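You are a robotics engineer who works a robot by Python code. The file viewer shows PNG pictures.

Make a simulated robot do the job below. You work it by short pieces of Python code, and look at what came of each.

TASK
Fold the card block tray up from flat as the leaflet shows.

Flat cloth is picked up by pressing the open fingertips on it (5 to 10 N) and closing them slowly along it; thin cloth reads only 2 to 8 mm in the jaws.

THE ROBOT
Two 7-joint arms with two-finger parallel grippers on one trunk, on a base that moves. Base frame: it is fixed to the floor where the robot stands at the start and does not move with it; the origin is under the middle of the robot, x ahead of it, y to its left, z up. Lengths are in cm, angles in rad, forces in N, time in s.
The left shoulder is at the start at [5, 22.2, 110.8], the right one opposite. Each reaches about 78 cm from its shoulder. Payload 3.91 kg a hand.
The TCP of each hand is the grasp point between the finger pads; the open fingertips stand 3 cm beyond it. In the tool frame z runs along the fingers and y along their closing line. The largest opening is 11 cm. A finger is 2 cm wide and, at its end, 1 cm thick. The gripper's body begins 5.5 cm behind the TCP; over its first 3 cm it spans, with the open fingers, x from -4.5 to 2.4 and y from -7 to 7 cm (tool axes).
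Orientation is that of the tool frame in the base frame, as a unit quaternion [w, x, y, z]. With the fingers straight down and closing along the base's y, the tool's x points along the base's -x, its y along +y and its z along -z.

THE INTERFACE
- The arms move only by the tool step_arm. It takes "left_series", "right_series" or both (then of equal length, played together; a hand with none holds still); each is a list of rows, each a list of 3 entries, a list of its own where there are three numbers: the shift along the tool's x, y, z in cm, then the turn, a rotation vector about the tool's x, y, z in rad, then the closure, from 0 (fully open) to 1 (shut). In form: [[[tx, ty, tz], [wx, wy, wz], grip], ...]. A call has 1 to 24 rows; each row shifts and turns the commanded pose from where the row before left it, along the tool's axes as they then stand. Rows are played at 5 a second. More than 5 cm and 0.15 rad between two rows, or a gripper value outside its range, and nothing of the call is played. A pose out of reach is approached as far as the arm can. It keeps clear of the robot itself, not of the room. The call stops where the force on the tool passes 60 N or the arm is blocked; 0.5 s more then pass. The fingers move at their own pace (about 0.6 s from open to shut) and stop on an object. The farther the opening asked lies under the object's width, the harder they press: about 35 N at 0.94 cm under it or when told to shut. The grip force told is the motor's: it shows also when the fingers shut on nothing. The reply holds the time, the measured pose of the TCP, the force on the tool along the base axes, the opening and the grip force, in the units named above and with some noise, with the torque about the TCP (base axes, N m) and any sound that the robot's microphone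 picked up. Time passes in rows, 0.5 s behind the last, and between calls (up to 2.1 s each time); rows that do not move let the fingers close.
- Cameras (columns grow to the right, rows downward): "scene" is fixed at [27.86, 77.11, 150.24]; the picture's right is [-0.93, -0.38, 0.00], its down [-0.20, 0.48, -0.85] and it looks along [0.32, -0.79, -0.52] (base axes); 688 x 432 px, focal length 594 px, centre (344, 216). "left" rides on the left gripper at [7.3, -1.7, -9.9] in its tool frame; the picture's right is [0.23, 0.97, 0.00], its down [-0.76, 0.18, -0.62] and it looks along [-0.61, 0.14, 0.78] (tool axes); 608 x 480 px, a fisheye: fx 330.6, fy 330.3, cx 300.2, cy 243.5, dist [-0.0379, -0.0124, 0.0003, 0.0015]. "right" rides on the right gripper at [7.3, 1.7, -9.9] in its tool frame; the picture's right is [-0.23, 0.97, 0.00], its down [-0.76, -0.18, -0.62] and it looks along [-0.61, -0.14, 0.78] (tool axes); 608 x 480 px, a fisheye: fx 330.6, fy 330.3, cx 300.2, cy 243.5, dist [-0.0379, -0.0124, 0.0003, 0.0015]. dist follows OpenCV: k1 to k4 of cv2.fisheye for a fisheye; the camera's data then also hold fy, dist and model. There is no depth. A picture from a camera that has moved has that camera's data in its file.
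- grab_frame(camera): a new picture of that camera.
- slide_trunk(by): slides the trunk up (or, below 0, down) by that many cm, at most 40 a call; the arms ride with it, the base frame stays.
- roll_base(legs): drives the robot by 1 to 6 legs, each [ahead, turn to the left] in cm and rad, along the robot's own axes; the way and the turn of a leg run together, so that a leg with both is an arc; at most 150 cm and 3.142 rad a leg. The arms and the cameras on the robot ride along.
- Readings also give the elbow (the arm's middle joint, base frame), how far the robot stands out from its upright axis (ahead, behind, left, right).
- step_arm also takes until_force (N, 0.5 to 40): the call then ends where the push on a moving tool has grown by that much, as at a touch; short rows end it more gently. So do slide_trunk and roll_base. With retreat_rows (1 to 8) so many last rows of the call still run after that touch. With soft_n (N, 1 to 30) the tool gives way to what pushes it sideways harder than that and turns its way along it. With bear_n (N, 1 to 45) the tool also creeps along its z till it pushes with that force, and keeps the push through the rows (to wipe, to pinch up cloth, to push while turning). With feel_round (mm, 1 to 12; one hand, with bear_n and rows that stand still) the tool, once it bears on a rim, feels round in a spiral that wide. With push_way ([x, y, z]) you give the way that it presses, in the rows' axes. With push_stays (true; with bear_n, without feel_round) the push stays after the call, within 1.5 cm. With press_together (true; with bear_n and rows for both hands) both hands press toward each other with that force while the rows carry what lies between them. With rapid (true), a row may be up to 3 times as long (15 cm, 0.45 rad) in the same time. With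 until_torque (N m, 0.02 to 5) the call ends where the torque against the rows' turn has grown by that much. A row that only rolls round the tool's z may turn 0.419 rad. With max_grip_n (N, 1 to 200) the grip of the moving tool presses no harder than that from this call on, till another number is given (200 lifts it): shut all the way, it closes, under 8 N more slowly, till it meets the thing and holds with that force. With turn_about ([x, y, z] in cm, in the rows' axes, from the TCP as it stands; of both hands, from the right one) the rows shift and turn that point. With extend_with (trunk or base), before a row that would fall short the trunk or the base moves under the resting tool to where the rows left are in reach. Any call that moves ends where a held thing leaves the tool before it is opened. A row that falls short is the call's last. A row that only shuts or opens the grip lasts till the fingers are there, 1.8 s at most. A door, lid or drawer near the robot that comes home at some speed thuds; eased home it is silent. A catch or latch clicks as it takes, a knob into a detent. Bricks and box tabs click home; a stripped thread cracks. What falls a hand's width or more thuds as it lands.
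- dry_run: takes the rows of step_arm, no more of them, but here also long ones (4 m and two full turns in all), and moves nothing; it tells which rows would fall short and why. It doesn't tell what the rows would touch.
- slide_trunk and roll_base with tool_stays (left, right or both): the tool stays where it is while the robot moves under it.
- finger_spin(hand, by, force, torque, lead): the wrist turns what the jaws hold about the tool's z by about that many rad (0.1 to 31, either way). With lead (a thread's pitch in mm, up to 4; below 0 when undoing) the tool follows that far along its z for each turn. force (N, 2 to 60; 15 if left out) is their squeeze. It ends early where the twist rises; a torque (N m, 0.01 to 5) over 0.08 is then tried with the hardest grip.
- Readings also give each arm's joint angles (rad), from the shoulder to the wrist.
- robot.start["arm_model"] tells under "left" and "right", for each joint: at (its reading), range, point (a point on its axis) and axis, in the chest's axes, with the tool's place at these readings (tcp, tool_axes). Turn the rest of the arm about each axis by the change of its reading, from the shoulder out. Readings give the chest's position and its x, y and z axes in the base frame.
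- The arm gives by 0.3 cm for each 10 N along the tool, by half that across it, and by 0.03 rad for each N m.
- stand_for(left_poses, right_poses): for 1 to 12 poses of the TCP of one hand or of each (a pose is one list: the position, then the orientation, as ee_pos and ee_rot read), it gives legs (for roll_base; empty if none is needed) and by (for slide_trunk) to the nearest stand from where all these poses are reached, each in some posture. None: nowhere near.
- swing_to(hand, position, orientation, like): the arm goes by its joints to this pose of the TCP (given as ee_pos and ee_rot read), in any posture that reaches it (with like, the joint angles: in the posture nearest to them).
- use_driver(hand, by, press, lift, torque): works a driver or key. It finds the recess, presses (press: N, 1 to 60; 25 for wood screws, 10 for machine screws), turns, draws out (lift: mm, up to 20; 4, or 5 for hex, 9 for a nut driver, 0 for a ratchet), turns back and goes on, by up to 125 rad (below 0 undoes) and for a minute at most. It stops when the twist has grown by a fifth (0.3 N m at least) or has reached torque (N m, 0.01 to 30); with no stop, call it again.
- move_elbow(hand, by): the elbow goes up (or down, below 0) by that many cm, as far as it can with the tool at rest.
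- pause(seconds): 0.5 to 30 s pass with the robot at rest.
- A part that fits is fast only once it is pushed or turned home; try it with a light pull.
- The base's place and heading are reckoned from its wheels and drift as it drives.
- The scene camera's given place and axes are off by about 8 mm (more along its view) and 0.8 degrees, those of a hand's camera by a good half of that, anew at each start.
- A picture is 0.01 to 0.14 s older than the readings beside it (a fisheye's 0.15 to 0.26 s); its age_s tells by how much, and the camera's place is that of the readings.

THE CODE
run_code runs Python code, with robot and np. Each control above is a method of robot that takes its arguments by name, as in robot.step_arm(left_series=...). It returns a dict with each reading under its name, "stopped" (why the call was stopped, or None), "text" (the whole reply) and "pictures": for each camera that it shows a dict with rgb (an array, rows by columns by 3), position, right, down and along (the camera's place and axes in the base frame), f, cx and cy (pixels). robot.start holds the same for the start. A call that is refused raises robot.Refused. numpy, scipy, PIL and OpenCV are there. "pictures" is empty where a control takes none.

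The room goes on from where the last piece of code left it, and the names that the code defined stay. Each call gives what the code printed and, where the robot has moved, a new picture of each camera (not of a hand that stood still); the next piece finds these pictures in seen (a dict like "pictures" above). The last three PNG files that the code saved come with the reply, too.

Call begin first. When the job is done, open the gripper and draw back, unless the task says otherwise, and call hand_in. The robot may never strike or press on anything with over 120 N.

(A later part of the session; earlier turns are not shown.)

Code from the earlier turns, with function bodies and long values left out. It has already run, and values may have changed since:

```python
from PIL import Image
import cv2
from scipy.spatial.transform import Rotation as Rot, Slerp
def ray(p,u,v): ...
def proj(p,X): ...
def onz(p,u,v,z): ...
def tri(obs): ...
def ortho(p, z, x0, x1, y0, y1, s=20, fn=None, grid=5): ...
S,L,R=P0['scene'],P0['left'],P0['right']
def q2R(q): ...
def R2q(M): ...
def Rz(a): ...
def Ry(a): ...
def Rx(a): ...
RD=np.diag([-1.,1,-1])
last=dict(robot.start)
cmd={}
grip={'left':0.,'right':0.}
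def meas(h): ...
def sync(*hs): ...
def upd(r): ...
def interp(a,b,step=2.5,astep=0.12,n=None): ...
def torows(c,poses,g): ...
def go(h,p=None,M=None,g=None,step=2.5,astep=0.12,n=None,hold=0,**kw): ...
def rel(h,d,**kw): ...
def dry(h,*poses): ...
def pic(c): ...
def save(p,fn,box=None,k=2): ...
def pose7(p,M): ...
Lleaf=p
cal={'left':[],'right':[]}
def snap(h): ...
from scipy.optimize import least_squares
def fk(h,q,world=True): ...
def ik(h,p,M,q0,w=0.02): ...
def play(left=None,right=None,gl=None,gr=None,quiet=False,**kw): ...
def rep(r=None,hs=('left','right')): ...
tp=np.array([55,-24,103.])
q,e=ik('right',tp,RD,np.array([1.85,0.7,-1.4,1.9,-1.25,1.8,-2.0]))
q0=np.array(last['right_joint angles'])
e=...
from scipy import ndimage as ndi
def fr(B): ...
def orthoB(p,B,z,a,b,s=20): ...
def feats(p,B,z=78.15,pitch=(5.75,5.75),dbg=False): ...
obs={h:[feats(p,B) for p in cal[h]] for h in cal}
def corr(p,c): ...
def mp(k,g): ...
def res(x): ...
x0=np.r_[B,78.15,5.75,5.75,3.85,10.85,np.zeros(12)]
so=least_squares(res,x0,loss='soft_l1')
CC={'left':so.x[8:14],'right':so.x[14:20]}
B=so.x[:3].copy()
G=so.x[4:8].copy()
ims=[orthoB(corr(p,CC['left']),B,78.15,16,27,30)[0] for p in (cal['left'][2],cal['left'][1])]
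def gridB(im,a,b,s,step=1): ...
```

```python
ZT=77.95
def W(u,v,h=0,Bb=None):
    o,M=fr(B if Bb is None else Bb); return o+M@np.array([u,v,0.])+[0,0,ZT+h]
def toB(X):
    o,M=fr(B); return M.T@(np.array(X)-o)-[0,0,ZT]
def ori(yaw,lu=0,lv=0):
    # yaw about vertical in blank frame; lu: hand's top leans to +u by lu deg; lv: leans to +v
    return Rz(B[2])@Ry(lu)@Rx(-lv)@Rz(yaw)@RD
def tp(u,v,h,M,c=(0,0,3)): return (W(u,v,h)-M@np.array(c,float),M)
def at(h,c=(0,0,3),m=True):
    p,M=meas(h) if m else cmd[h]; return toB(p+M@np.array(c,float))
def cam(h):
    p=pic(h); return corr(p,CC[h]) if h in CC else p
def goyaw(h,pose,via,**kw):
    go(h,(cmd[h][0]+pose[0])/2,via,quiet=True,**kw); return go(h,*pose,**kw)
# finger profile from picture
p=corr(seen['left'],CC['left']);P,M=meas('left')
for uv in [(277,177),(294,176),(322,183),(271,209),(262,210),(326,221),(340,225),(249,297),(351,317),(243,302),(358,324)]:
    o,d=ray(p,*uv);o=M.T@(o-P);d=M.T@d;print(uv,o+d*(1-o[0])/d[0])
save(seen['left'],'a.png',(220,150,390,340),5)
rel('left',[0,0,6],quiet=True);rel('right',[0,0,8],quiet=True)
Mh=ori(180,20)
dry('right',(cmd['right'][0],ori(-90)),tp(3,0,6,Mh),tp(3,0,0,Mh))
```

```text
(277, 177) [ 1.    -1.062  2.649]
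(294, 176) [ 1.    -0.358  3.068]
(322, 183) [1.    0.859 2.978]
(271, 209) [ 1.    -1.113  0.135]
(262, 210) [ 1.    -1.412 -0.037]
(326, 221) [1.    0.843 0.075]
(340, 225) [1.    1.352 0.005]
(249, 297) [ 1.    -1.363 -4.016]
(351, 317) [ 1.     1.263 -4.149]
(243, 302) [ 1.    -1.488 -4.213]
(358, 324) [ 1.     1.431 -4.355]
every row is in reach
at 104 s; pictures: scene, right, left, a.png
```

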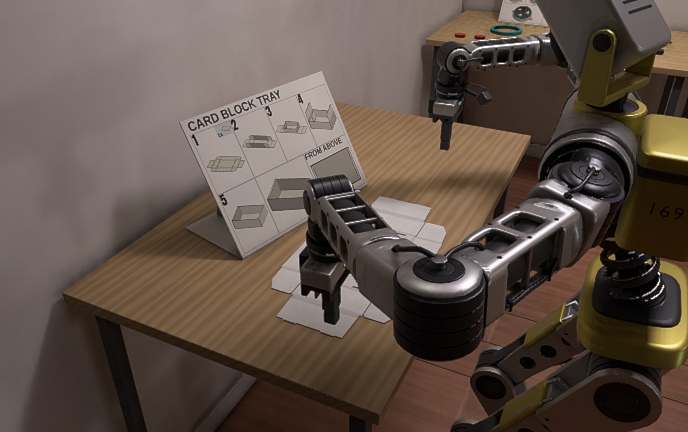

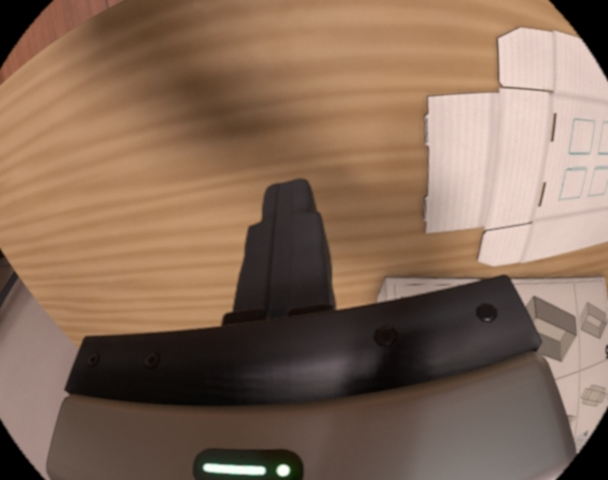

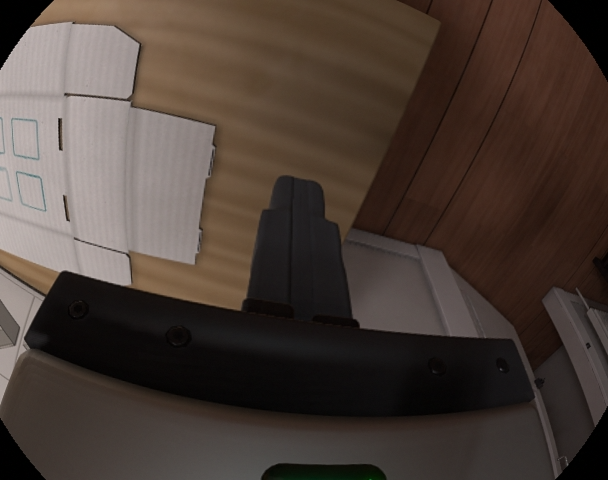

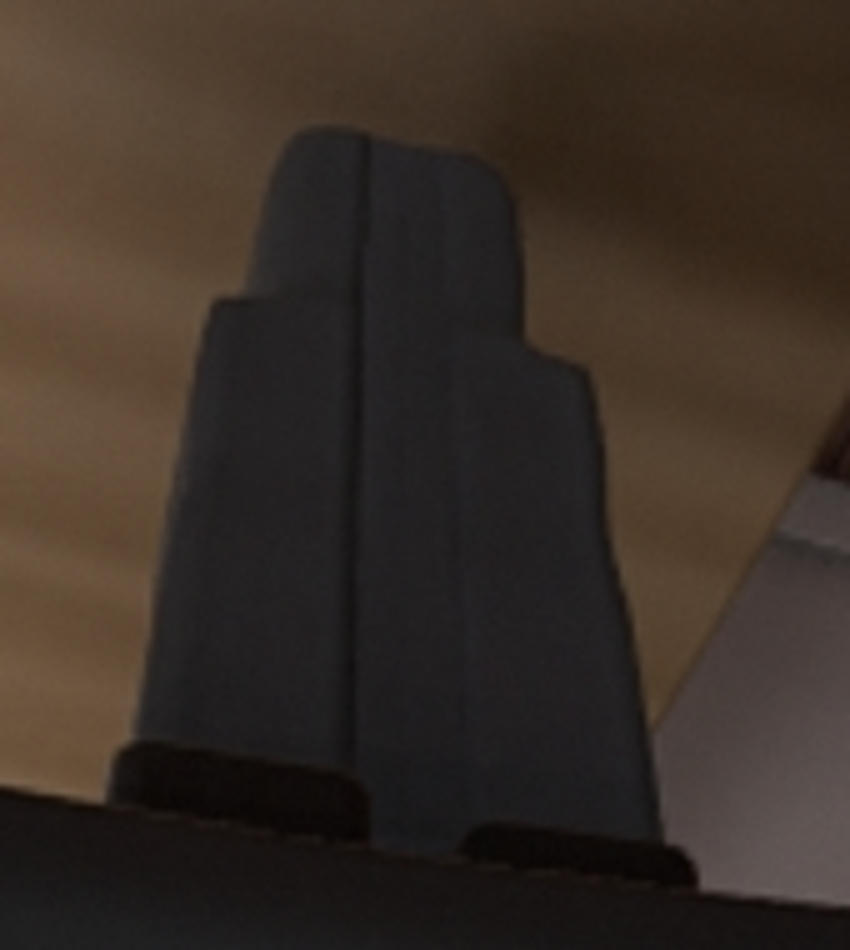

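```python
Lc=corr(Lleaf,CC['left'])
print(tri([(S,322,71),(Lc,85,198)]),tri([(S,242,259),(Lc,502,24)]),onz(S,367.5,184.5,78))
def settle(h,pose,n=2):
    for i in range(n):
        p,M=meas(h); e=pose[0]-p; rv=Rot.from_matrix(pose[1]@M.T).as_rotvec()
        if np.linalg.norm(e)<0.05 and np.linalg.norm(rv)<0.003: break
        play(**{h:[(cmd[h][0]+e,Rot.from_rotvec(rv).as_matrix()@cmd[h][1])]},quiet=True)
    cmd[h]=(pose[0].copy(),pose[1].copy()) if np.linalg.norm(pose[0]-meas(h)[0])<0.12 else meas(h)
def F(h,t=0.6):
    r=upd(robot.pause(seconds=t)); return (fr(B)[1].T@np.array(r[h+'_ft_force'])).round(1)
def touch(h,d,f=3,step=0.15,**kw):
    d=fr(B)[1]@np.array(d,float)
    return go(h,cmd[h][0]+d,step=step,until_force=f,quiet=True,**kw)
def relB(h,d,**kw): return rel(h,fr(B)[1]@np.array(d,float),**kw)
go('right',[60,-36,92],ori(-90),g=0,quiet=True)
go('right',*tp(2,0,6,ori(180,0)),quiet=True)
po=tp(3.5,0,1.0,Mh,(1,0,3));go('right',*po,quiet=True);settle('right',po)
r=touch('right',[0,0,-1.5]);print(r['stopped'],at('right',(1,0,3)),F('right'))
relB('right',[0,0,-0.5],step=0.2,quiet=True);print(at('right',(1,0,3)),F('right'),last['right_moment'])
```

```text
(array([ 87.18 , -52.715, 104.737]), [np.float64(0.38), np.float64(0.38)]) (array([86.251, -8.721, 78.063]), [np.float64(0.21), np.float64(0.21)]) [ 73.156 -49.354  78.   ]
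stopped in row 6 (right hand): the force on the tool changed by as much as was asked; the commanded pose now lies on the row's line, as far along as the tool got [ 3.399 -0.091  0.309] [-0.6  0.7  1.1]
[ 3.406 -0.085  0.279] [-1.5 -2.5 11. ] [0.01, 0.05, 0.03]
at 116 s; pictures: scene, right
```

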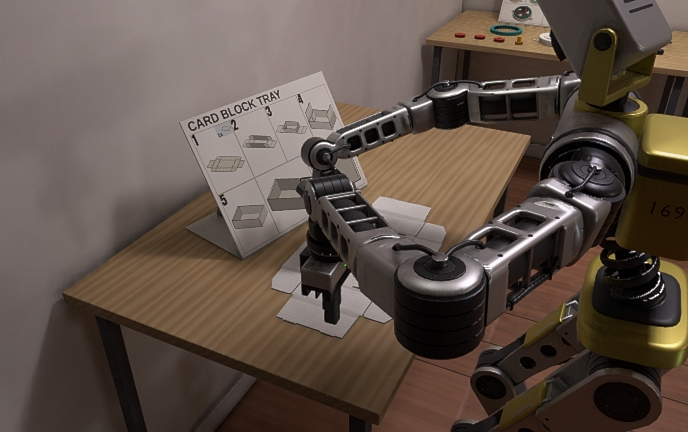

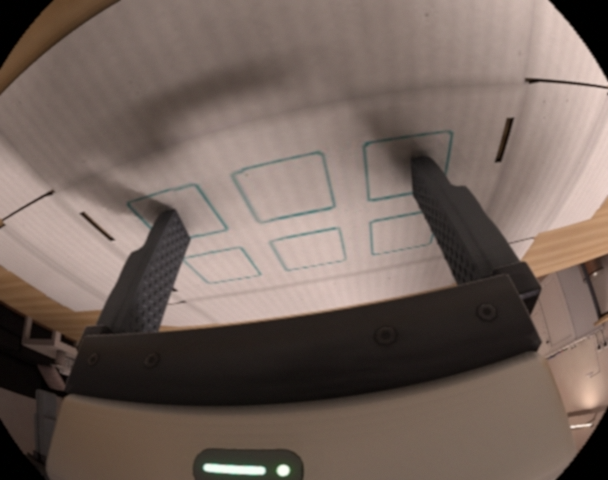

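```python
relB('right',[0,0,-0.2],step=0.2,quiet=True)
Ml=ori(0,0);cL=(-1,0,3)
go('left',*tp(-14.1,22,6,Ml,cL),g=0,quiet=True)
go('left',*tp(-14.1,0,4,Ml,cL),quiet=True)
po=tp(-14.1,0,0.8,Ml,cL);go('left',*po,quiet=True);settle('left',po)
r=touch('left',[0,0,-1.3]);print(bool(r['stopped']),at('left',cL),F('left'),last['left_moment'])
rep()
```

```text
True [-14.078  -0.207   0.092] [-0.8 -1.4  0.7] [-0.02, 0.0, 0.02]
L [ 48.62 -18.84  81.04] d [-0.01  0.    0.  ] z [ 0. -0. -1.] y [0.06 1.   0.  ] F [-0.9, -1.4, 0.7] w 10.99 0.1
R [ 67.4  -19.76  81.44] d [ 0.22 -0.01  0.72] z [-0.34  0.02 -0.94] y [-0.06 -1.    0.  ] F [0.6, -0.6, 2.3] w 11.01 0.1
at 126 s; pictures: scene, left
```

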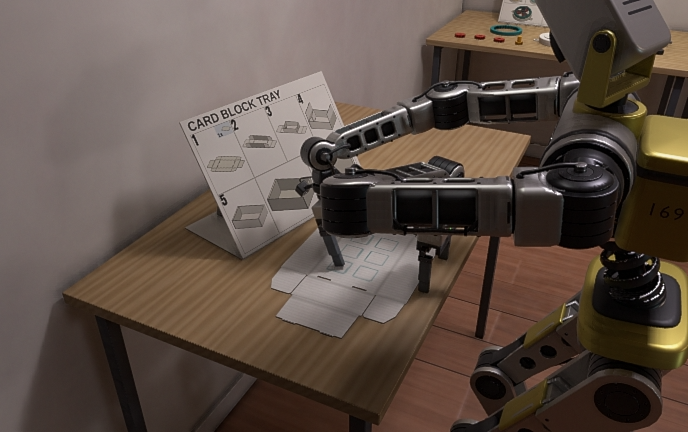

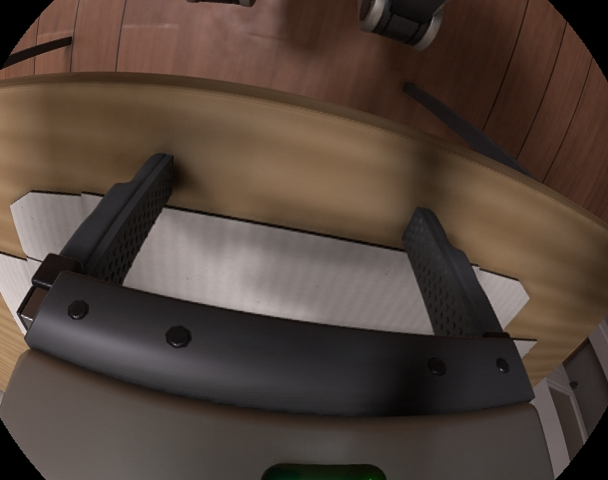

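```python
def bear(h,n=15,way=(0,0,-1),rows=8,stay=True):
    M=meas(h)[1]; w=M.T@(fr(B)[1]@np.array(way,float))
    r=upd(robot.step_arm(**{h+'_series':[[[0,0,0],[0,0,0],grip[h]]]*rows},bear_n=n,push_way=[float(x) for x in w],push_stays=stay))
    sync(h); return r
r=bear('right',15);rep(r)
r=touch('left',[1.3,0,0],f=3,step=0.1);print(bool(r['stopped']),at('left',cL),F('left'),last['left_moment']);rep()
```

```text
L [ 48.56 -18.8   81.02] d [-0.07  0.04 -0.02] z [ 0. -0. -1.] y [0.06 1.   0.  ] F [0.4, 0.1, 0.1] w 10.99 0.0
R [ 67.41 -19.76  81.41] d [0. 0. 0.] z [-0.34  0.02 -0.94] y [-0.06 -1.   -0.  ] F [-2.4, -1.3, 14.9] w 11.01 0.2
True [-13.4     0.045   0.162] [-2.7  0.3  0.4] [0.05, 0.05, 0.09]
L [ 49.32 -18.67  81.08] d [ 0.   -0.03 -0.03] z [ 0.    0.01 -1.  ] y [0.06 1.   0.01] F [-2.7, 0.4, 0.4] w 10.99 0.1
R [ 67.41 -19.75  81.41] d [0.   0.01 0.  ] z [-0.34  0.02 -0.94] y [-0.05 -1.   -0.  ] F [-2.0, -2.6, 15.0] w 11.01 0.2
at 130 s; pictures: scene, left
```

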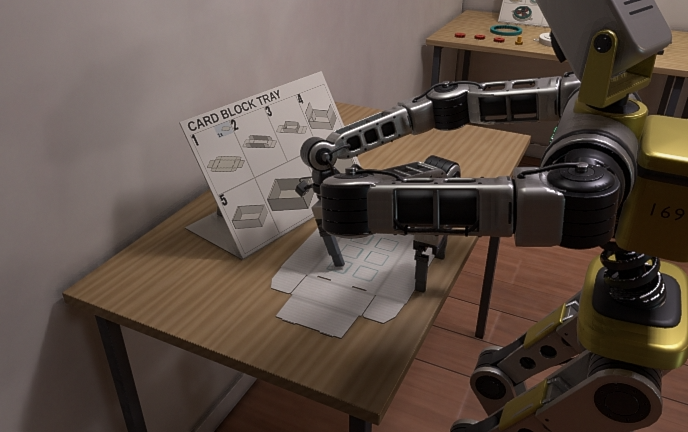

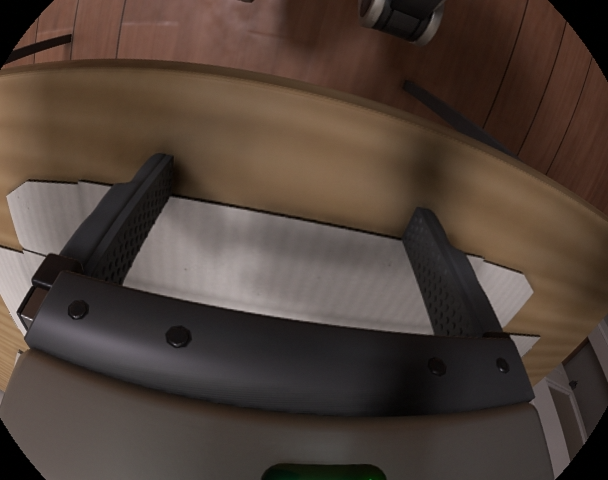

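```python
c0=at('left',cL,False);print(c0)
Lw=6.3
def arcpose(th,pre,dh=-0.1):
    t=np.radians(th); return tp(c0[0]+pre+Lw*(1-np.cos(t)),0,c0[2]+dh+Lw*np.sin(t),Ml,cL)
play(left=[arcpose(0,0.0),arcpose(0,0.08),arcpose(0,0.12)],quiet=True);print(at('left',cL),F('left'))
play(left=[arcpose(t,0.12+0.15*t/25,-0.1-0.1*t/25) for t in np.linspace(2,25,12)],quiet=True);print(at('left',cL),F('left'));rep()
```

```text
[-13.4     0.045   0.162]
[-13.482  -0.144   0.068] [-4.1  1.4  0.9]
[-12.486  -0.005   2.382] [-0.2  0.1  0. ]
L [ 50.25 -18.74  83.35] d [ 0.07 -0.01 -0.22] z [ 0.  0. -1.] y [0.06 1.   0.  ] F [-0.2, 0.1, 0.0] w 10.99 0.0
R [ 67.42 -19.75  81.41] d [0.01 0.01 0.  ] z [-0.34  0.02 -0.94] y [-0.06 -1.   -0.  ] F [-2.9, -2.6, 15.0] w 11.01 0.1
at 135 s; pictures: scene, left
```

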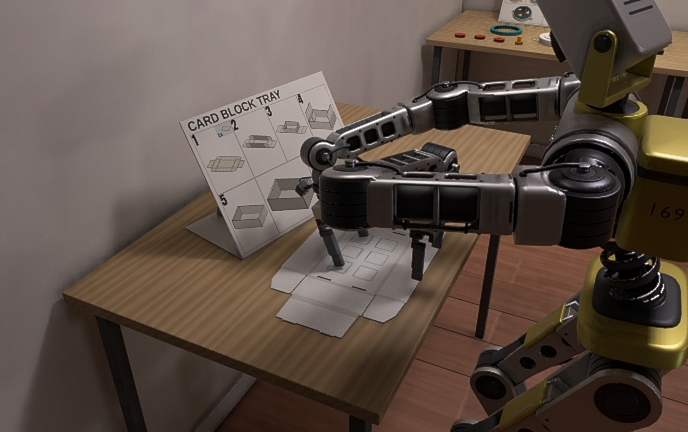

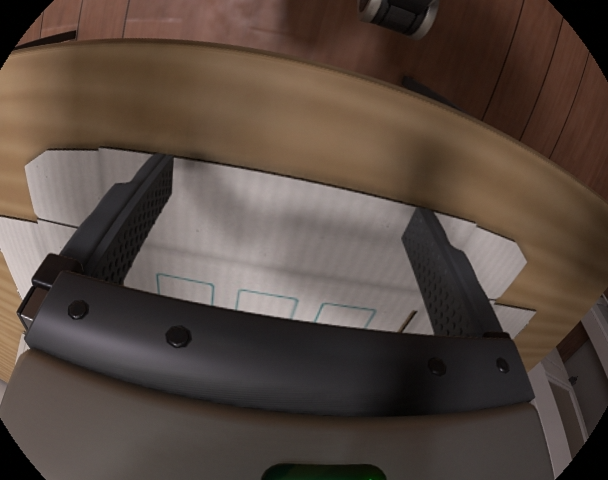

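```python
HH=0.15  # hinge height
def model(A,floor=True):
    # A: dict of angles deg: wN,wF (long walls u=-,+), eNL,eNR,eFL,eFR ears, L1,L2,L3,R1,R2,R3 ends (L = +v)
    out={}
    def dirn(a): return np.cos(np.radians(a)),np.sin(np.radians(a))
    out['floor']=[np.array(p) for p in [(7.1,11.25,HH),(7.1,-11.25,HH),(-7.1,-11.25,HH),(-7.1,11.25,HH)]]
    for su,n in ((-1,'N'),(1,'F')):
        c,s=dirn(A.get('w'+n,0)); e=np.array([su*c,0,s]); nrm=np.array([-su*s,0,c]); o=np.array([su*7.1,0,HH]); V=np.array([0,1.,0])
        out['w'+n]=[o+11*V,o+11*V+6.3*e,o-11*V+6.3*e,o-11*V]
        for sv,m in ((1,'L'),(-1,'R')):
            c2,s2=dirn(A.get('e'+n+m,0)); d=sv*V*c2+nrm*s2; o2=o+sv*11*V
            out['e'+n+m]=[o2+a*e+b*d for a,b in [(0.3,0),(0.3,6.4),(0.6,6.7),(4.6,6.7),(5.8,4.3),(6.1,0)]]
    for sv,m in ((1,'L'),(-1,'R')):
        o=np.array([0,sv*11.25,HH]);U=np.array([1.,0,0]);a=0
        for k,(l,w0,w1) in enumerate([(6.35,7.25,7.25),(0.65,6.85,6.82),(6.15,6.82,6.55)]):
            a+=A.get(m+str(k+1),0);c,s=dirn(a);o2=o+l*np.array([0,sv*c,s])
            out[m+str(k+1)]=[o+w0*U,o2+w1*U,o2-w1*U,o-w0*U];o=o2
    for sv in (1,-1):
        for su in (1,-1): out['s%d%d'%(su,sv)]=[np.array([su*a,sv*b,HH+.1]) for a,b in [(2.3,10.42),(5.25,10.42),(5.25,10.87),(2.3,10.87)]]
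    return out
def overlay(p,A,fn=None,k=2,box=None,keys=None):
    im=cv2.resize(p['rgb'],None,fx=k,fy=k,interpolation=cv2.INTER_CUBIC)
    o,M=fr(B)
    for n,poly in model(A).items():
        if keys and n not in keys and n[0]!='s': continue
        for a,b in zip(poly,poly[1:]+poly[:1]):
            X=np.linspace(a,b,max(3,int(np.linalg.norm(a-b)*3)))@M.T+o+[0,0,ZT]
            for uv in proj(p,X): cv2.circle(im,(int((uv[0]+.5)*k),int((uv[1]+.5)*k)),1,(255,0,0),-1)
    if box: im=im[box[1]*k:box[3]*k,box[0]*k:box[2]*k]
    if fn: Image.fromarray(im).save(fn)
    return im
A={}
a=overlay(cam('left'),A,'a.png',2,(0,100,608,380))
```

```text
at 135 s; pictures: a.png
```

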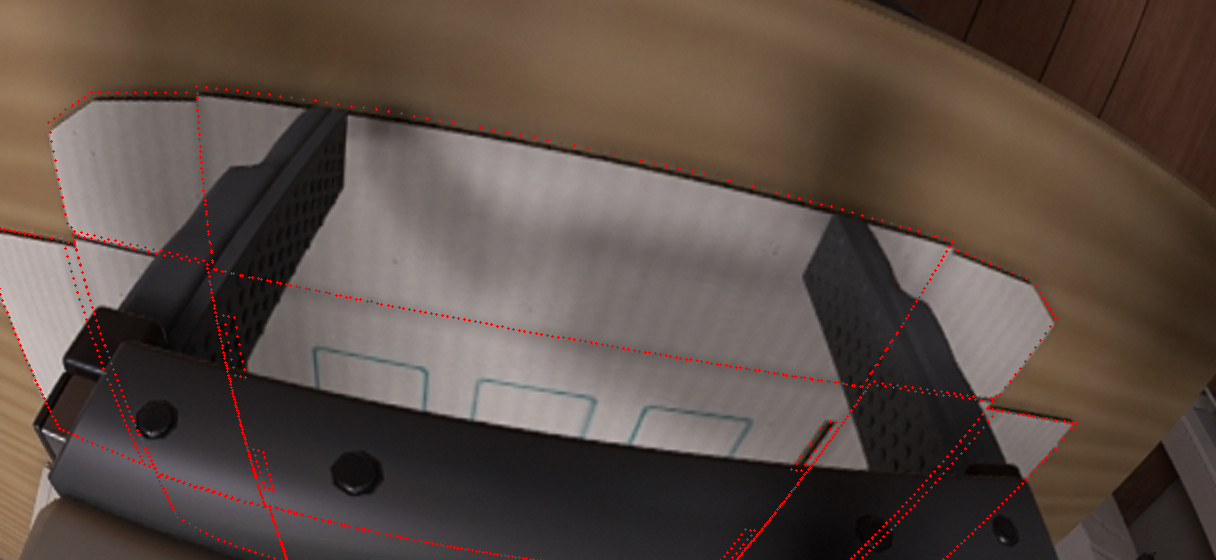

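```python
po=tp(-13.9,0,0.8,Ml,cL);go('left',*tp(-13.9,0,2.3,Ml,cL),quiet=True);go('left',*po,quiet=True);settle('left',po)
r=touch('left',[0,0,-1.3]);print(bool(r['stopped']),at('left',cL),F('left'))
relB('left',[0,0,-0.1],quiet=True);print(at('left',cL),F('left'))
def bearmove(h,n,way,ds,stay=True):
    M=meas(h)[1]; RB=fr(B)[1]; w=M.T@(RB@np.array(way,float))
    rows=[[[float(x) for x in M.T@RB@np.array(d,float)],[0,0,0],grip[h]] for d in ds]
    r=upd(robot.step_arm(**{h+'_series':rows},bear_n=n,push_way=[float(x) for x in w],push_stays=stay))
    sync(h); return r
r=touch('left',[1.0,0,0],f=4,step=0.1);print(bool(r['stopped']),at('left',cL),F('left'))
r=bearmove('left',6,(1,0,0),[(0,0,0)]*6);print(at('left',cL),F('left'),last['left_moment'])
ims=[cam('left')['rgb'][120:300]]
for i in range(3):
    r=bearmove('left',6,(1,0,0),[(0,0,0.05)]*4+[(0,0,0)]*2);print(at('left',cL),F('left'),last['left_moment'])
    ims.append(cam('left')['rgb'][120:300])
    if abs(last['left_ft_force'][0])<2: break
Image.fromarray(cv2.resize(np.vstack(ims),None,fx=2,fy=2,interpolation=cv2.INTER_CUBIC)).save('a.png');rep()
```

```text
True [-13.896  -0.079   0.128] [ 0.5  0.  -0.2]
[-13.926  -0.08    0.128] [1.6 1.3 4.1]
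True [-13.739  -0.02    0.108] [ 0.1 -1.9  2.3]
[-13.362  -0.081   0.086] [-5.4  0.3  2.3] [-0.08, 0.12, 0.05]
[-13.23   -0.077   0.05 ] [-7.   0.5  0.2] [-0.1, 0.21, 0.07]
[-13.232  -0.031   0.27 ] [-6.1  0.6 -0.9] [-0.04, 0.19, 0.04]
[-13.303  -0.015   0.49 ] [-6.8  0.7 -1.9] [-0.05, 0.21, 0.1]
L [ 49.45 -18.7   81.45] d [0. 0. 0.] z [-0.01  0.   -1.  ] y [0.06 1.   0.  ] F [-6.7, 1.1, -1.9] w 10.99 0.1
R [ 67.44 -19.52  81.47] d [0.03 0.24 0.06] z [-0.33  0.02 -0.94] y [-0.06 -1.   -0.  ] F [0.8, -0.1, 14.4] w 11.01 0.1
at 152 s; pictures: scene, left, a.png
```

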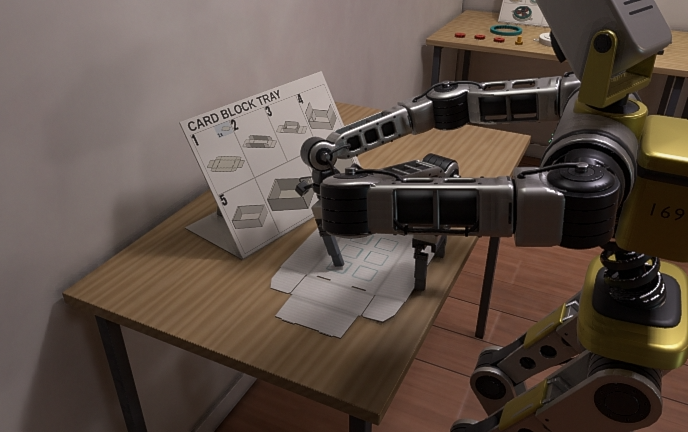

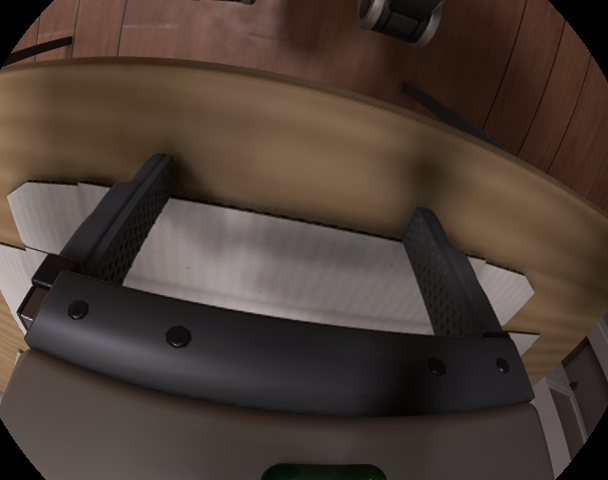

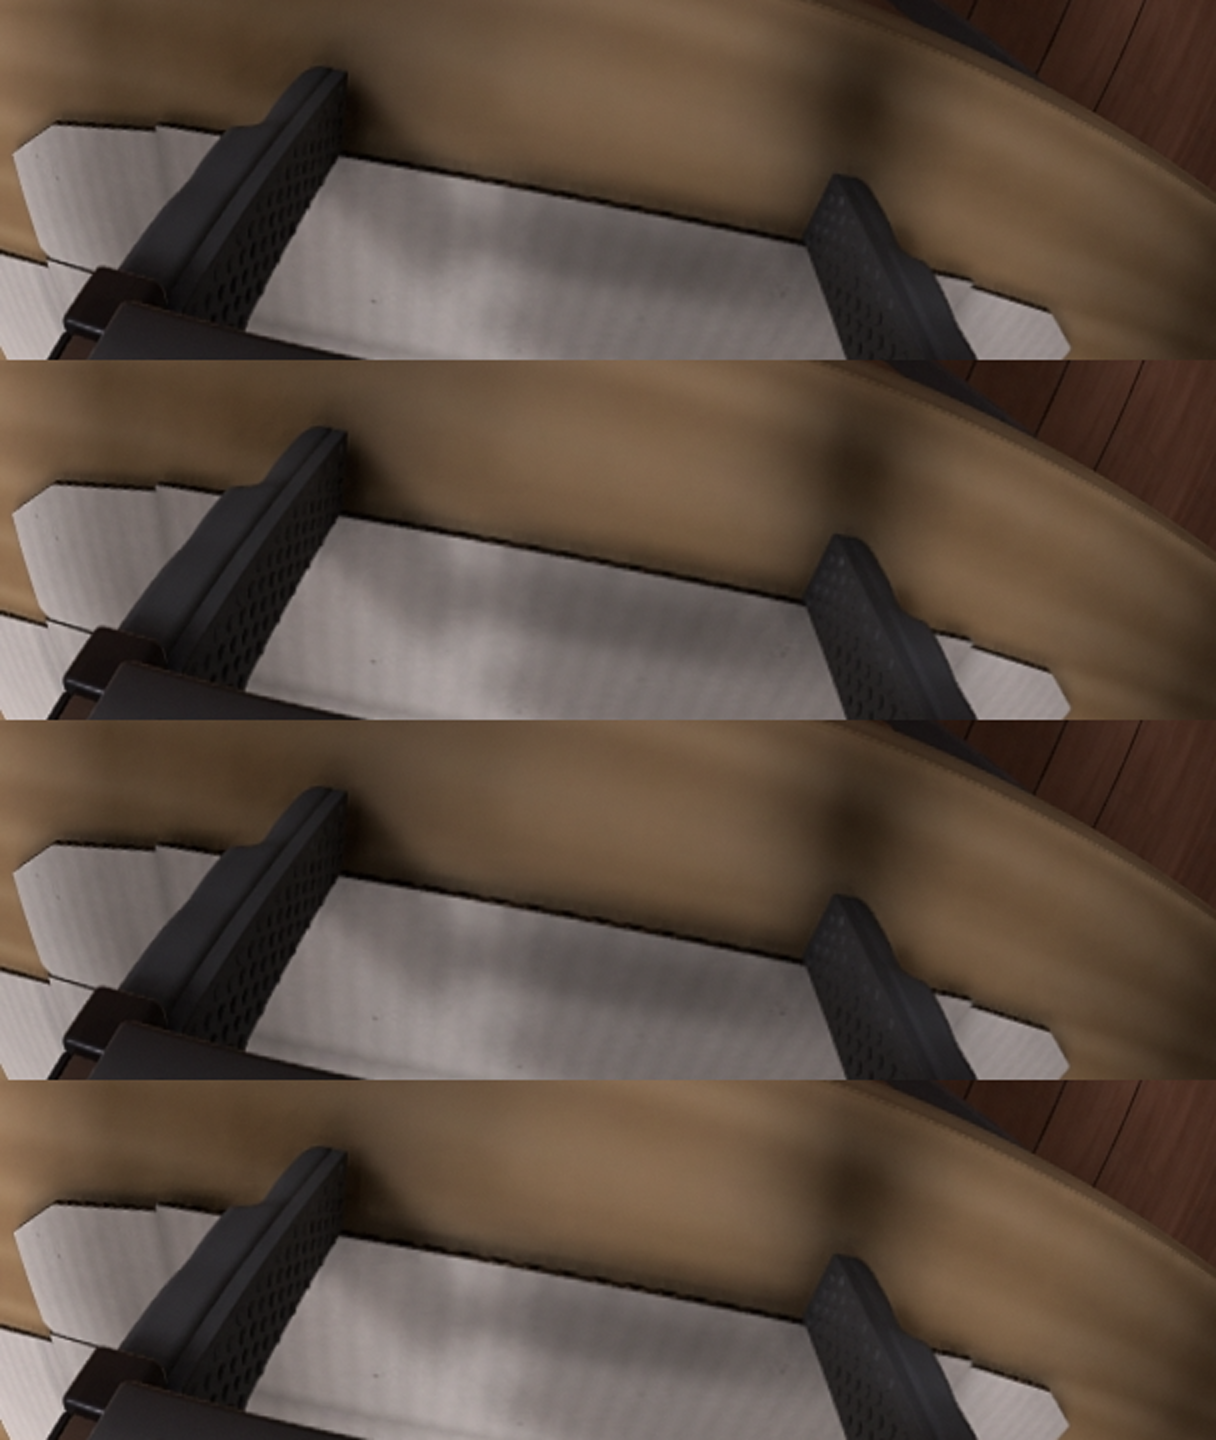

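```python
ims=[]
for i in range(4):
    r=bearmove('left',7,(1,0,0),[(0.0,0,0.1)]*4+[(0,0,0)]*2);print(at('left',cL),F('left'),last['left_moment'],last['right_ft_force'],at('right',(1,0,3)))
    ims.append(cam('left')['rgb'][120:300])
    if abs(last['left_ft_force'][0])<2 or at('left',cL)[0]>-12: break
Image.fromarray(cv2.resize(np.vstack(ims),None,fx=2,fy=2,interpolation=cv2.INTER_CUBIC)).save('a.png');rep()
```

```text
[-12.726   0.052   0.92 ] [-0.3  0.8  0.8] [0.02, -0.02, 0.01] [1.4, -0.3, 14.8] [3.675 0.16  0.348]
L [ 50.24 -18.89  81.82] d [ 0.24 -0.22 -0.05] z [ 0.  0. -1.] y [0.06 1.   0.  ] F [-0.3, 0.8, 0.8] w 10.99 0.0
R [ 67.45 -19.52  81.46] d [0.04 0.24 0.05] z [-0.34  0.02 -0.94] y [-0.06 -1.   -0.  ] F [1.4, -0.3, 14.8] w 11.01 0.0
at 154 s; pictures: scene, left, a.png
```

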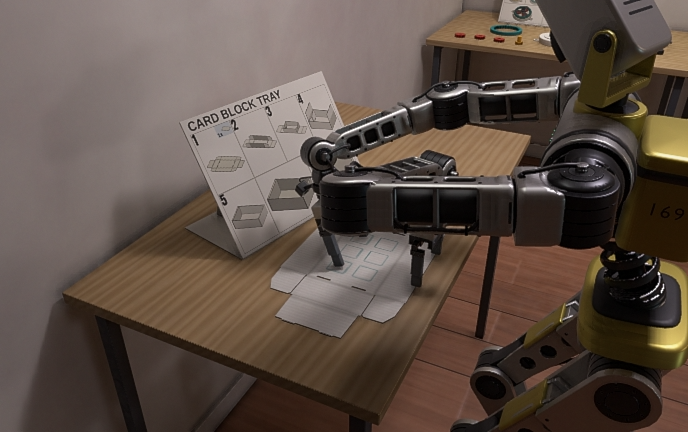

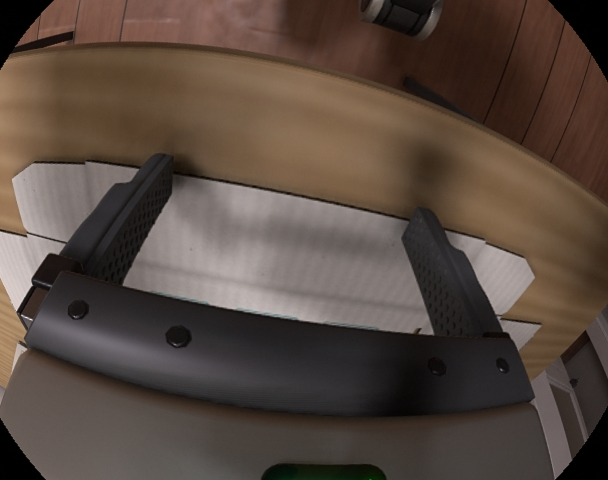

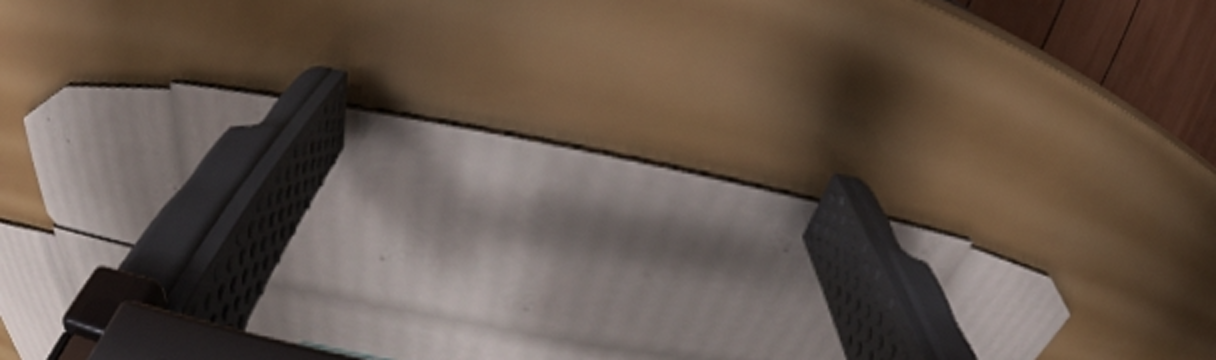

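```python
def locate(p,z=78.2,B0=None):
    B0=B if B0 is None else B0
    ob=feats(p,B0,z,pitch=G[:2])
    def f(x):
        o,M=fr(x);o[2]=z
        return np.concatenate([proj(p,M@mp(k,G)+o)-uv for k,uv,sc in ob])
    if len(ob)<2: return None,len(ob),0
    s=least_squares(f,B0);return s.x,len(ob),np.std(s.fun)
sync()
go('left',*tp(-14.0,0,1.0,Ml,cL),quiet=True)
relB('right',[0,0,1.5],quiet=True)
po=tp(0.5,0,1.0,Mh,(1,0,3));go('right',*po,quiet=True);settle('right',po)
print(locate(cam('right')))
touch('right',[0,0,-1.5]);bear('right',20);print(at('right',(1,0,3)),F('right'))
po=tp(-13.8,0,0.8,Ml,cL);go('left',*po,quiet=True);settle('left',po)
r=touch('left',[0,0,-1.3]);relB('left',[0,0,-0.1],quiet=True)
r=bearmove('left',6,(1,0,0),[(0,0,0)]*8);print(at('left',cL),F('left'),last['left_moment'])
def bearplay(h,n,way,poses,stay=True):
    M=meas(h)[1]; RB=fr(B)[1]; w=M.T@(RB@np.array(way,float))
    r=upd(robot.step_arm(**{h+'_series':torows(cmd[h],poses,grip[h])},bear_n=n,push_way=[float(x) for x in w],push_stays=stay))
    sync(h); return r
c0=at('left',cL,False)
poses=[cmd['left']]*5
for hgt in np.linspace(0.15,2.2,13):
    ph=min(12,np.degrees(np.arcsin(min(1,hgt/2.4))))
    poses.append(tp(c0[0]+Lw-np.sqrt(Lw**2-hgt**2),c0[1],c0[2]+hgt,ori(0,-ph),cL))
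dry('left',*poses)
```

```text
(array([ 64.071, -19.416,  -2.939]), 5, np.float64(1.1179667002020692))
[0.608 0.2   0.3  ] [-2.5 -2.  19.3]
[-13.425   0.013  -0.12 ] [-5.   0.   2.2] [0.0, 0.12, -0.16]
every row is in reach
at 167 s; pictures: scene, right, left
```

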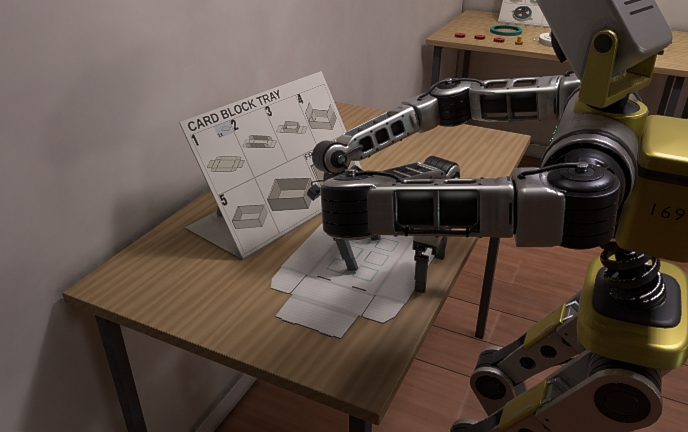

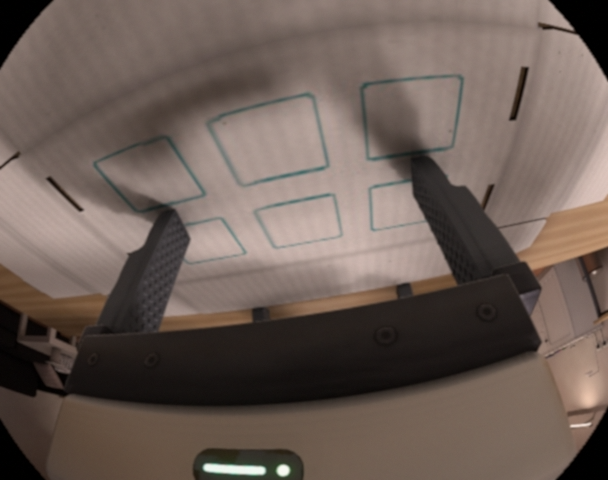

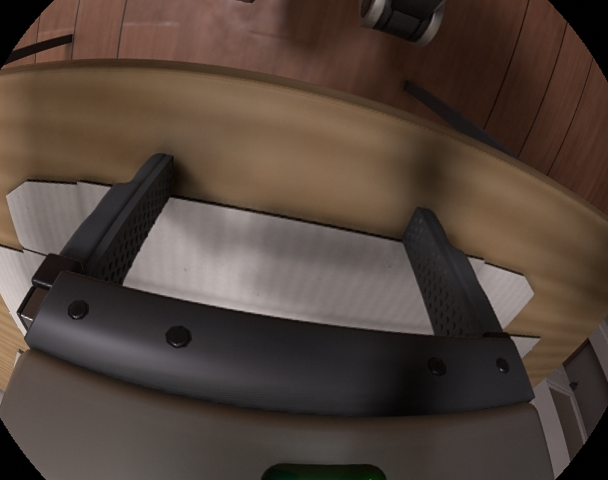

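```python
r=bearplay('left',9,(1,0,0),poses,stay=False);print(at('left',cL),F('left'),last['left_moment']);rep(r)
```

```text
[-9.401  0.059  2.748] [ 0.8  0.1 -0.6] [0.0, 0.0, -0.02]
L [ 52.72 -18.84  83.44] d [ 0.01 -0.02  0.02] z [ 0.21 -0.01 -0.98] y [0.05 1.   0.  ] F [0.8, 0.1, -0.6] w 11.02 0.1
R [ 64.59 -19.44  81.48] d [ 0.15 -0.13  0.07] z [-0.34  0.02 -0.94] y [-0.05 -1.    0.  ] F [1.6, -0.1, 19.2] w 10.98 0.1
at 172 s; pictures: scene, left
```

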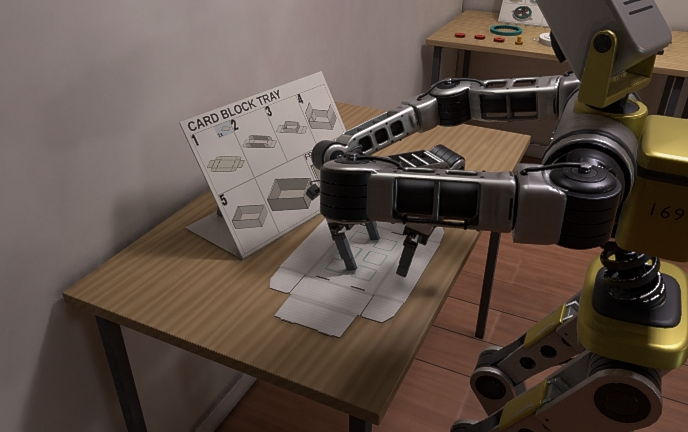

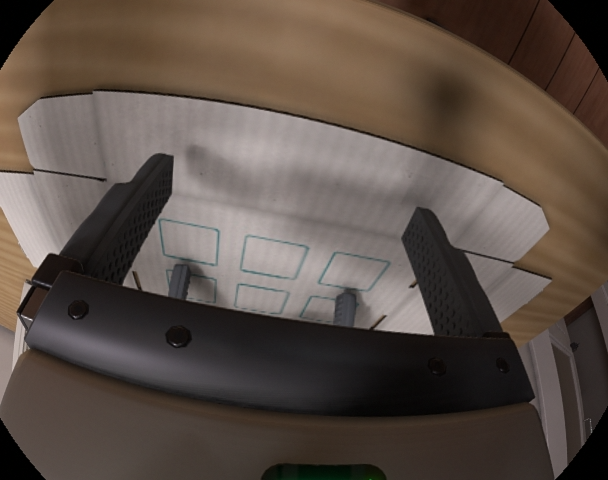

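```python
p=cam('left')
print([toB(onz(p,u,v,ZT)).round(2) for u,v in [(470,30),(540,73),(590,113)]])
print(locate(p))
sync()
go('left',*tp(-11,0,6,Ml,cL),quiet=True)
relB('right',[0,0,3],quiet=True)
r=upd(robot.roll_base(legs=[[-8,0]]));sync();print(r['robot x, y, heading'],r['stopped'])
p=cam('left');print(locate(p),locate(cam('right')))
a=overlay(p,A,'a.png',2)
```

```text
[array([-19.59,   5.19,   0.  ]), array([-19.68,   9.61,   0.  ]), array([-19.82,  14.47,   0.  ])]
(array([ 64.107, -19.332,  -3.193]), 5, np.float64(0.2777015412207144))
[12.54, -17.73, -0.057] None
(None, 0, 0) (array([ 64.013, -19.317,  -3.254]), 4, np.float64(0.6400067877377755))
at 175 s; pictures: scene, right, left, a.png
```

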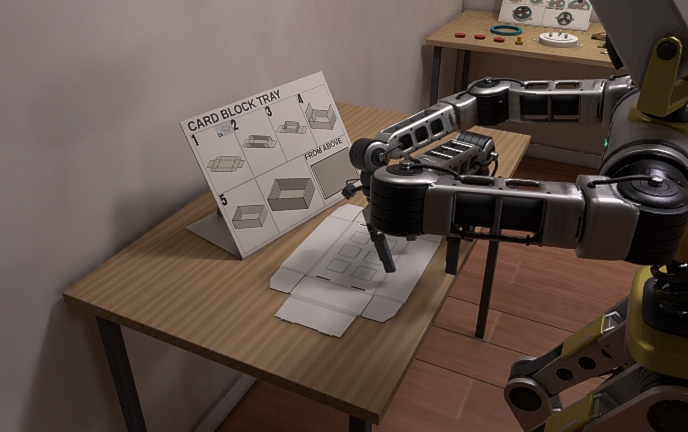

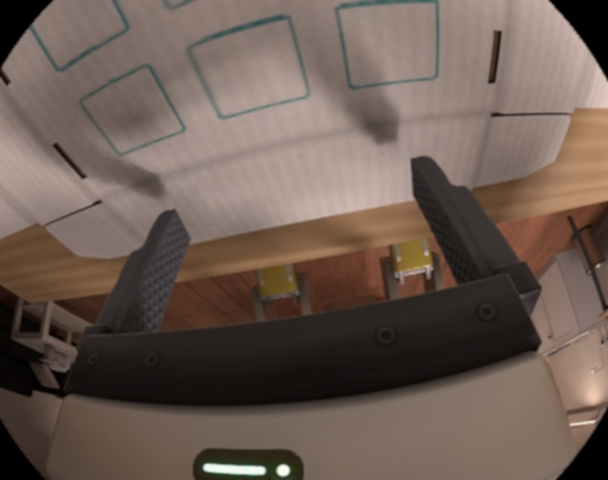

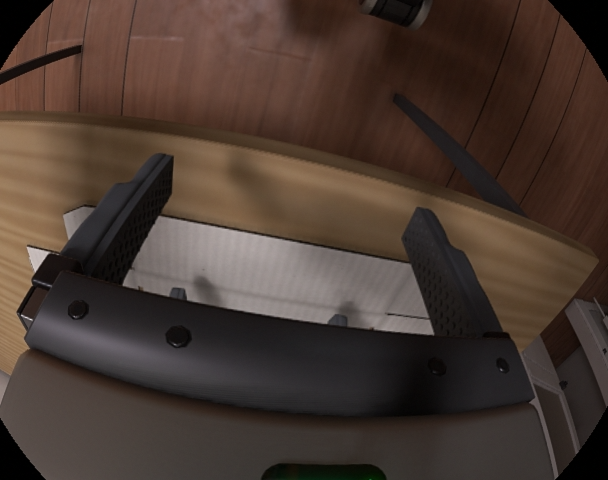

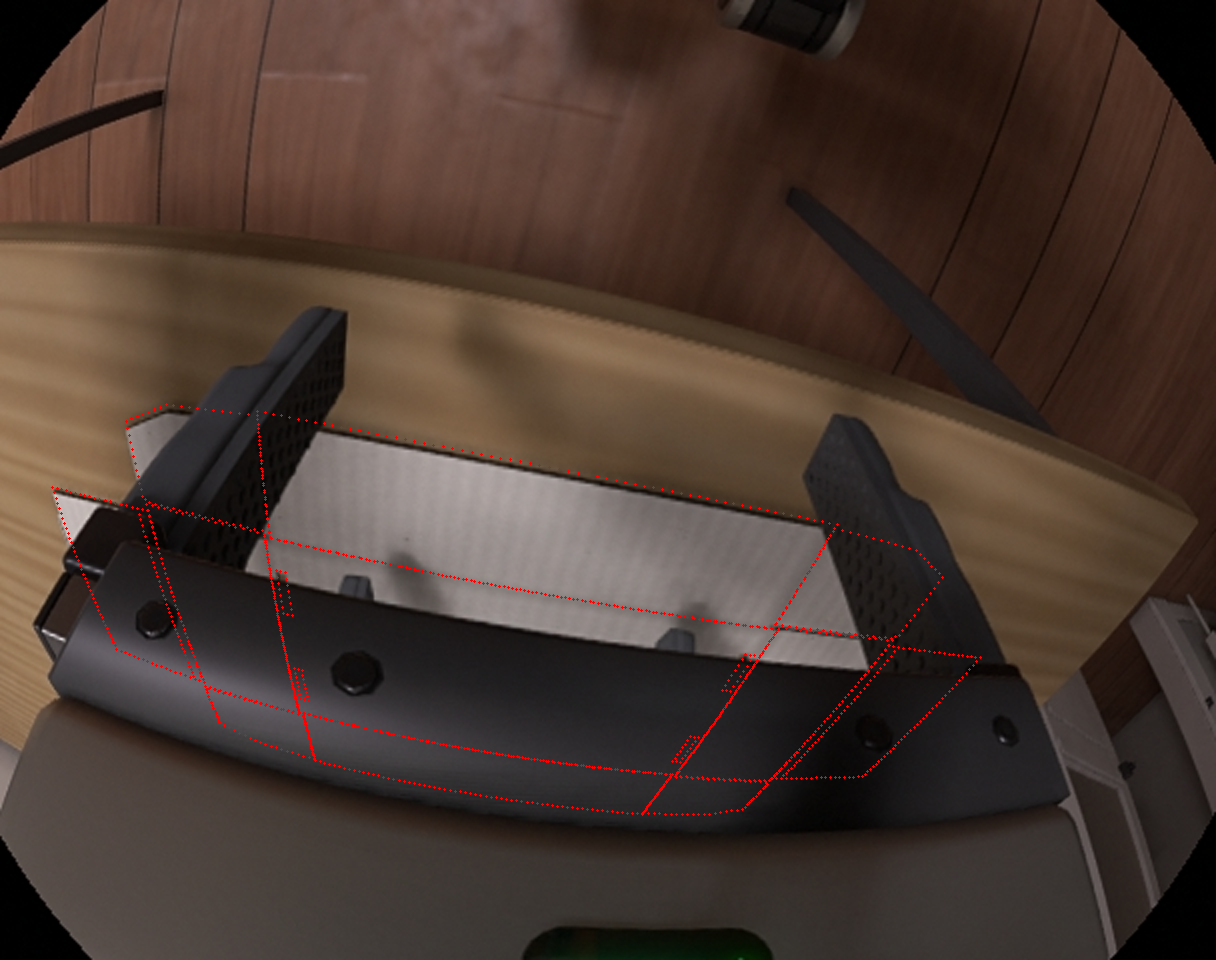

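```python
B=np.array([64.05,-19.33,-3.2])
go('left',*tp(-23.5,0,6,ori(0,-15),cL),quiet=True)
po=tp(1.0,0,1.0,Mh,(1,0,3));go('right',*po,quiet=True);settle('right',po)
touch('right',[0,0,-1.5]);bear('right',10);p0=at('right',(1,0,3))
r=bearmove('right',10,(0,0,-1),[(-0.6,0,0)]*15+[(0,0,0)]*2);p1=at('right',(1,0,3));print(p0,p1,F('right'))
B[:2]=W(*(p1-p0)[:2])[:2]
print(B,locate(cam('right')))
p=cam('left');a=overlay(p,A,'a.png',2)
```

```text
L [ 38.78 -17.99  86.69] d [-0.07 -0.07  0.1 ] z [ 0.26 -0.02 -0.97] y [ 0.05  1.   -0.01] F [-0.2, -0.1, 0.4] w 11.02 0.0
R [ 63.49 -19.3   82.35] d [-1.64  0.09  0.24] z [-0.34  0.01 -0.94] y [-0.05 -1.    0.  ] F [0.2, 0.3, 0.5] w 11.0 0.0
  stopped: None ['right hand out of reach, approached as far as the arm can: row 4 (row 4: the arm is stretched; short by 1.5 cm and 0.0 rad)']
Traceback (most recent call last):
  File "code30", line 4, in <module>
    po=tp(1.0,0,1.0,Mh,(1,0,3));go('right',*po,quiet=True);settle('right',po)
                                ~~^^^^^^^^^^^^^^^^^^^^^^^^
  File "code4", line 58, in go
    return play(**{h:ps,'g'+h[0]:g},**kw)
  File "code13", line 17, in play
    rep(r); sync(*hs); raise RuntimeError('out of reach')
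                       ^^^^^^^^^^^^^^^^^^^^^^^^^^^^^^^^^^
RuntimeError: out of reach
at 177 s; pictures: scene, right, left
```

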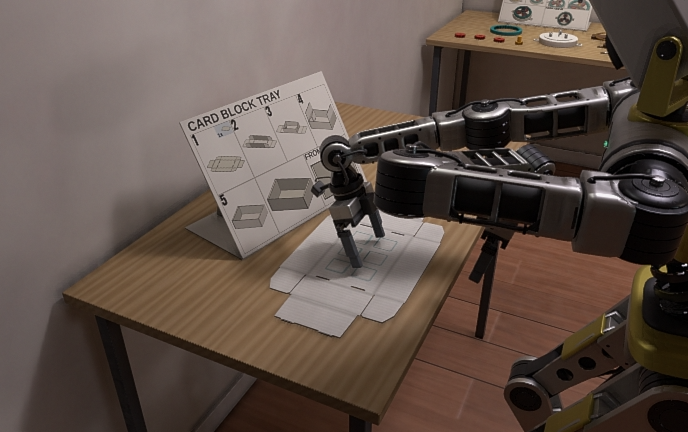

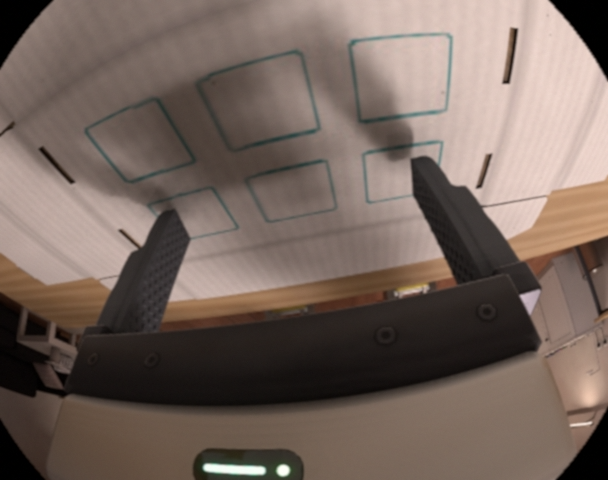

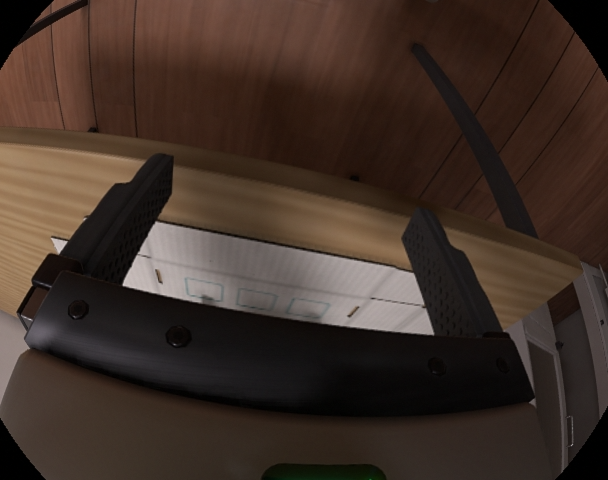

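```python
po=tp(-2.5,0,1.0,Mh,(1,0,3));go('right',*po,quiet=True);settle('right',po)
touch('right',[0,0,-1.5]);bear('right',10);p0=at('right',(1,0,3))
r=bearmove('right',10,(0,0,-1),[(-0.6,0,0)]*15+[(0,0,0)]*2);p1=at('right',(1,0,3));print(p0,p1,F('right'))
B[:2]=W(*(p1-p0)[:2])[:2]
print(B,locate(cam('right')))
p=cam('left');a=overlay(p,A,'a.png',2)
```

```text
[-2.4    0.054  0.388] [-11.128   0.05    0.418] [ 3.4 -1.2 10.5]
[ 55.336 -18.847  -3.2  ] (None, 0, 0)
at 187 s; pictures: scene, right, a.png
```

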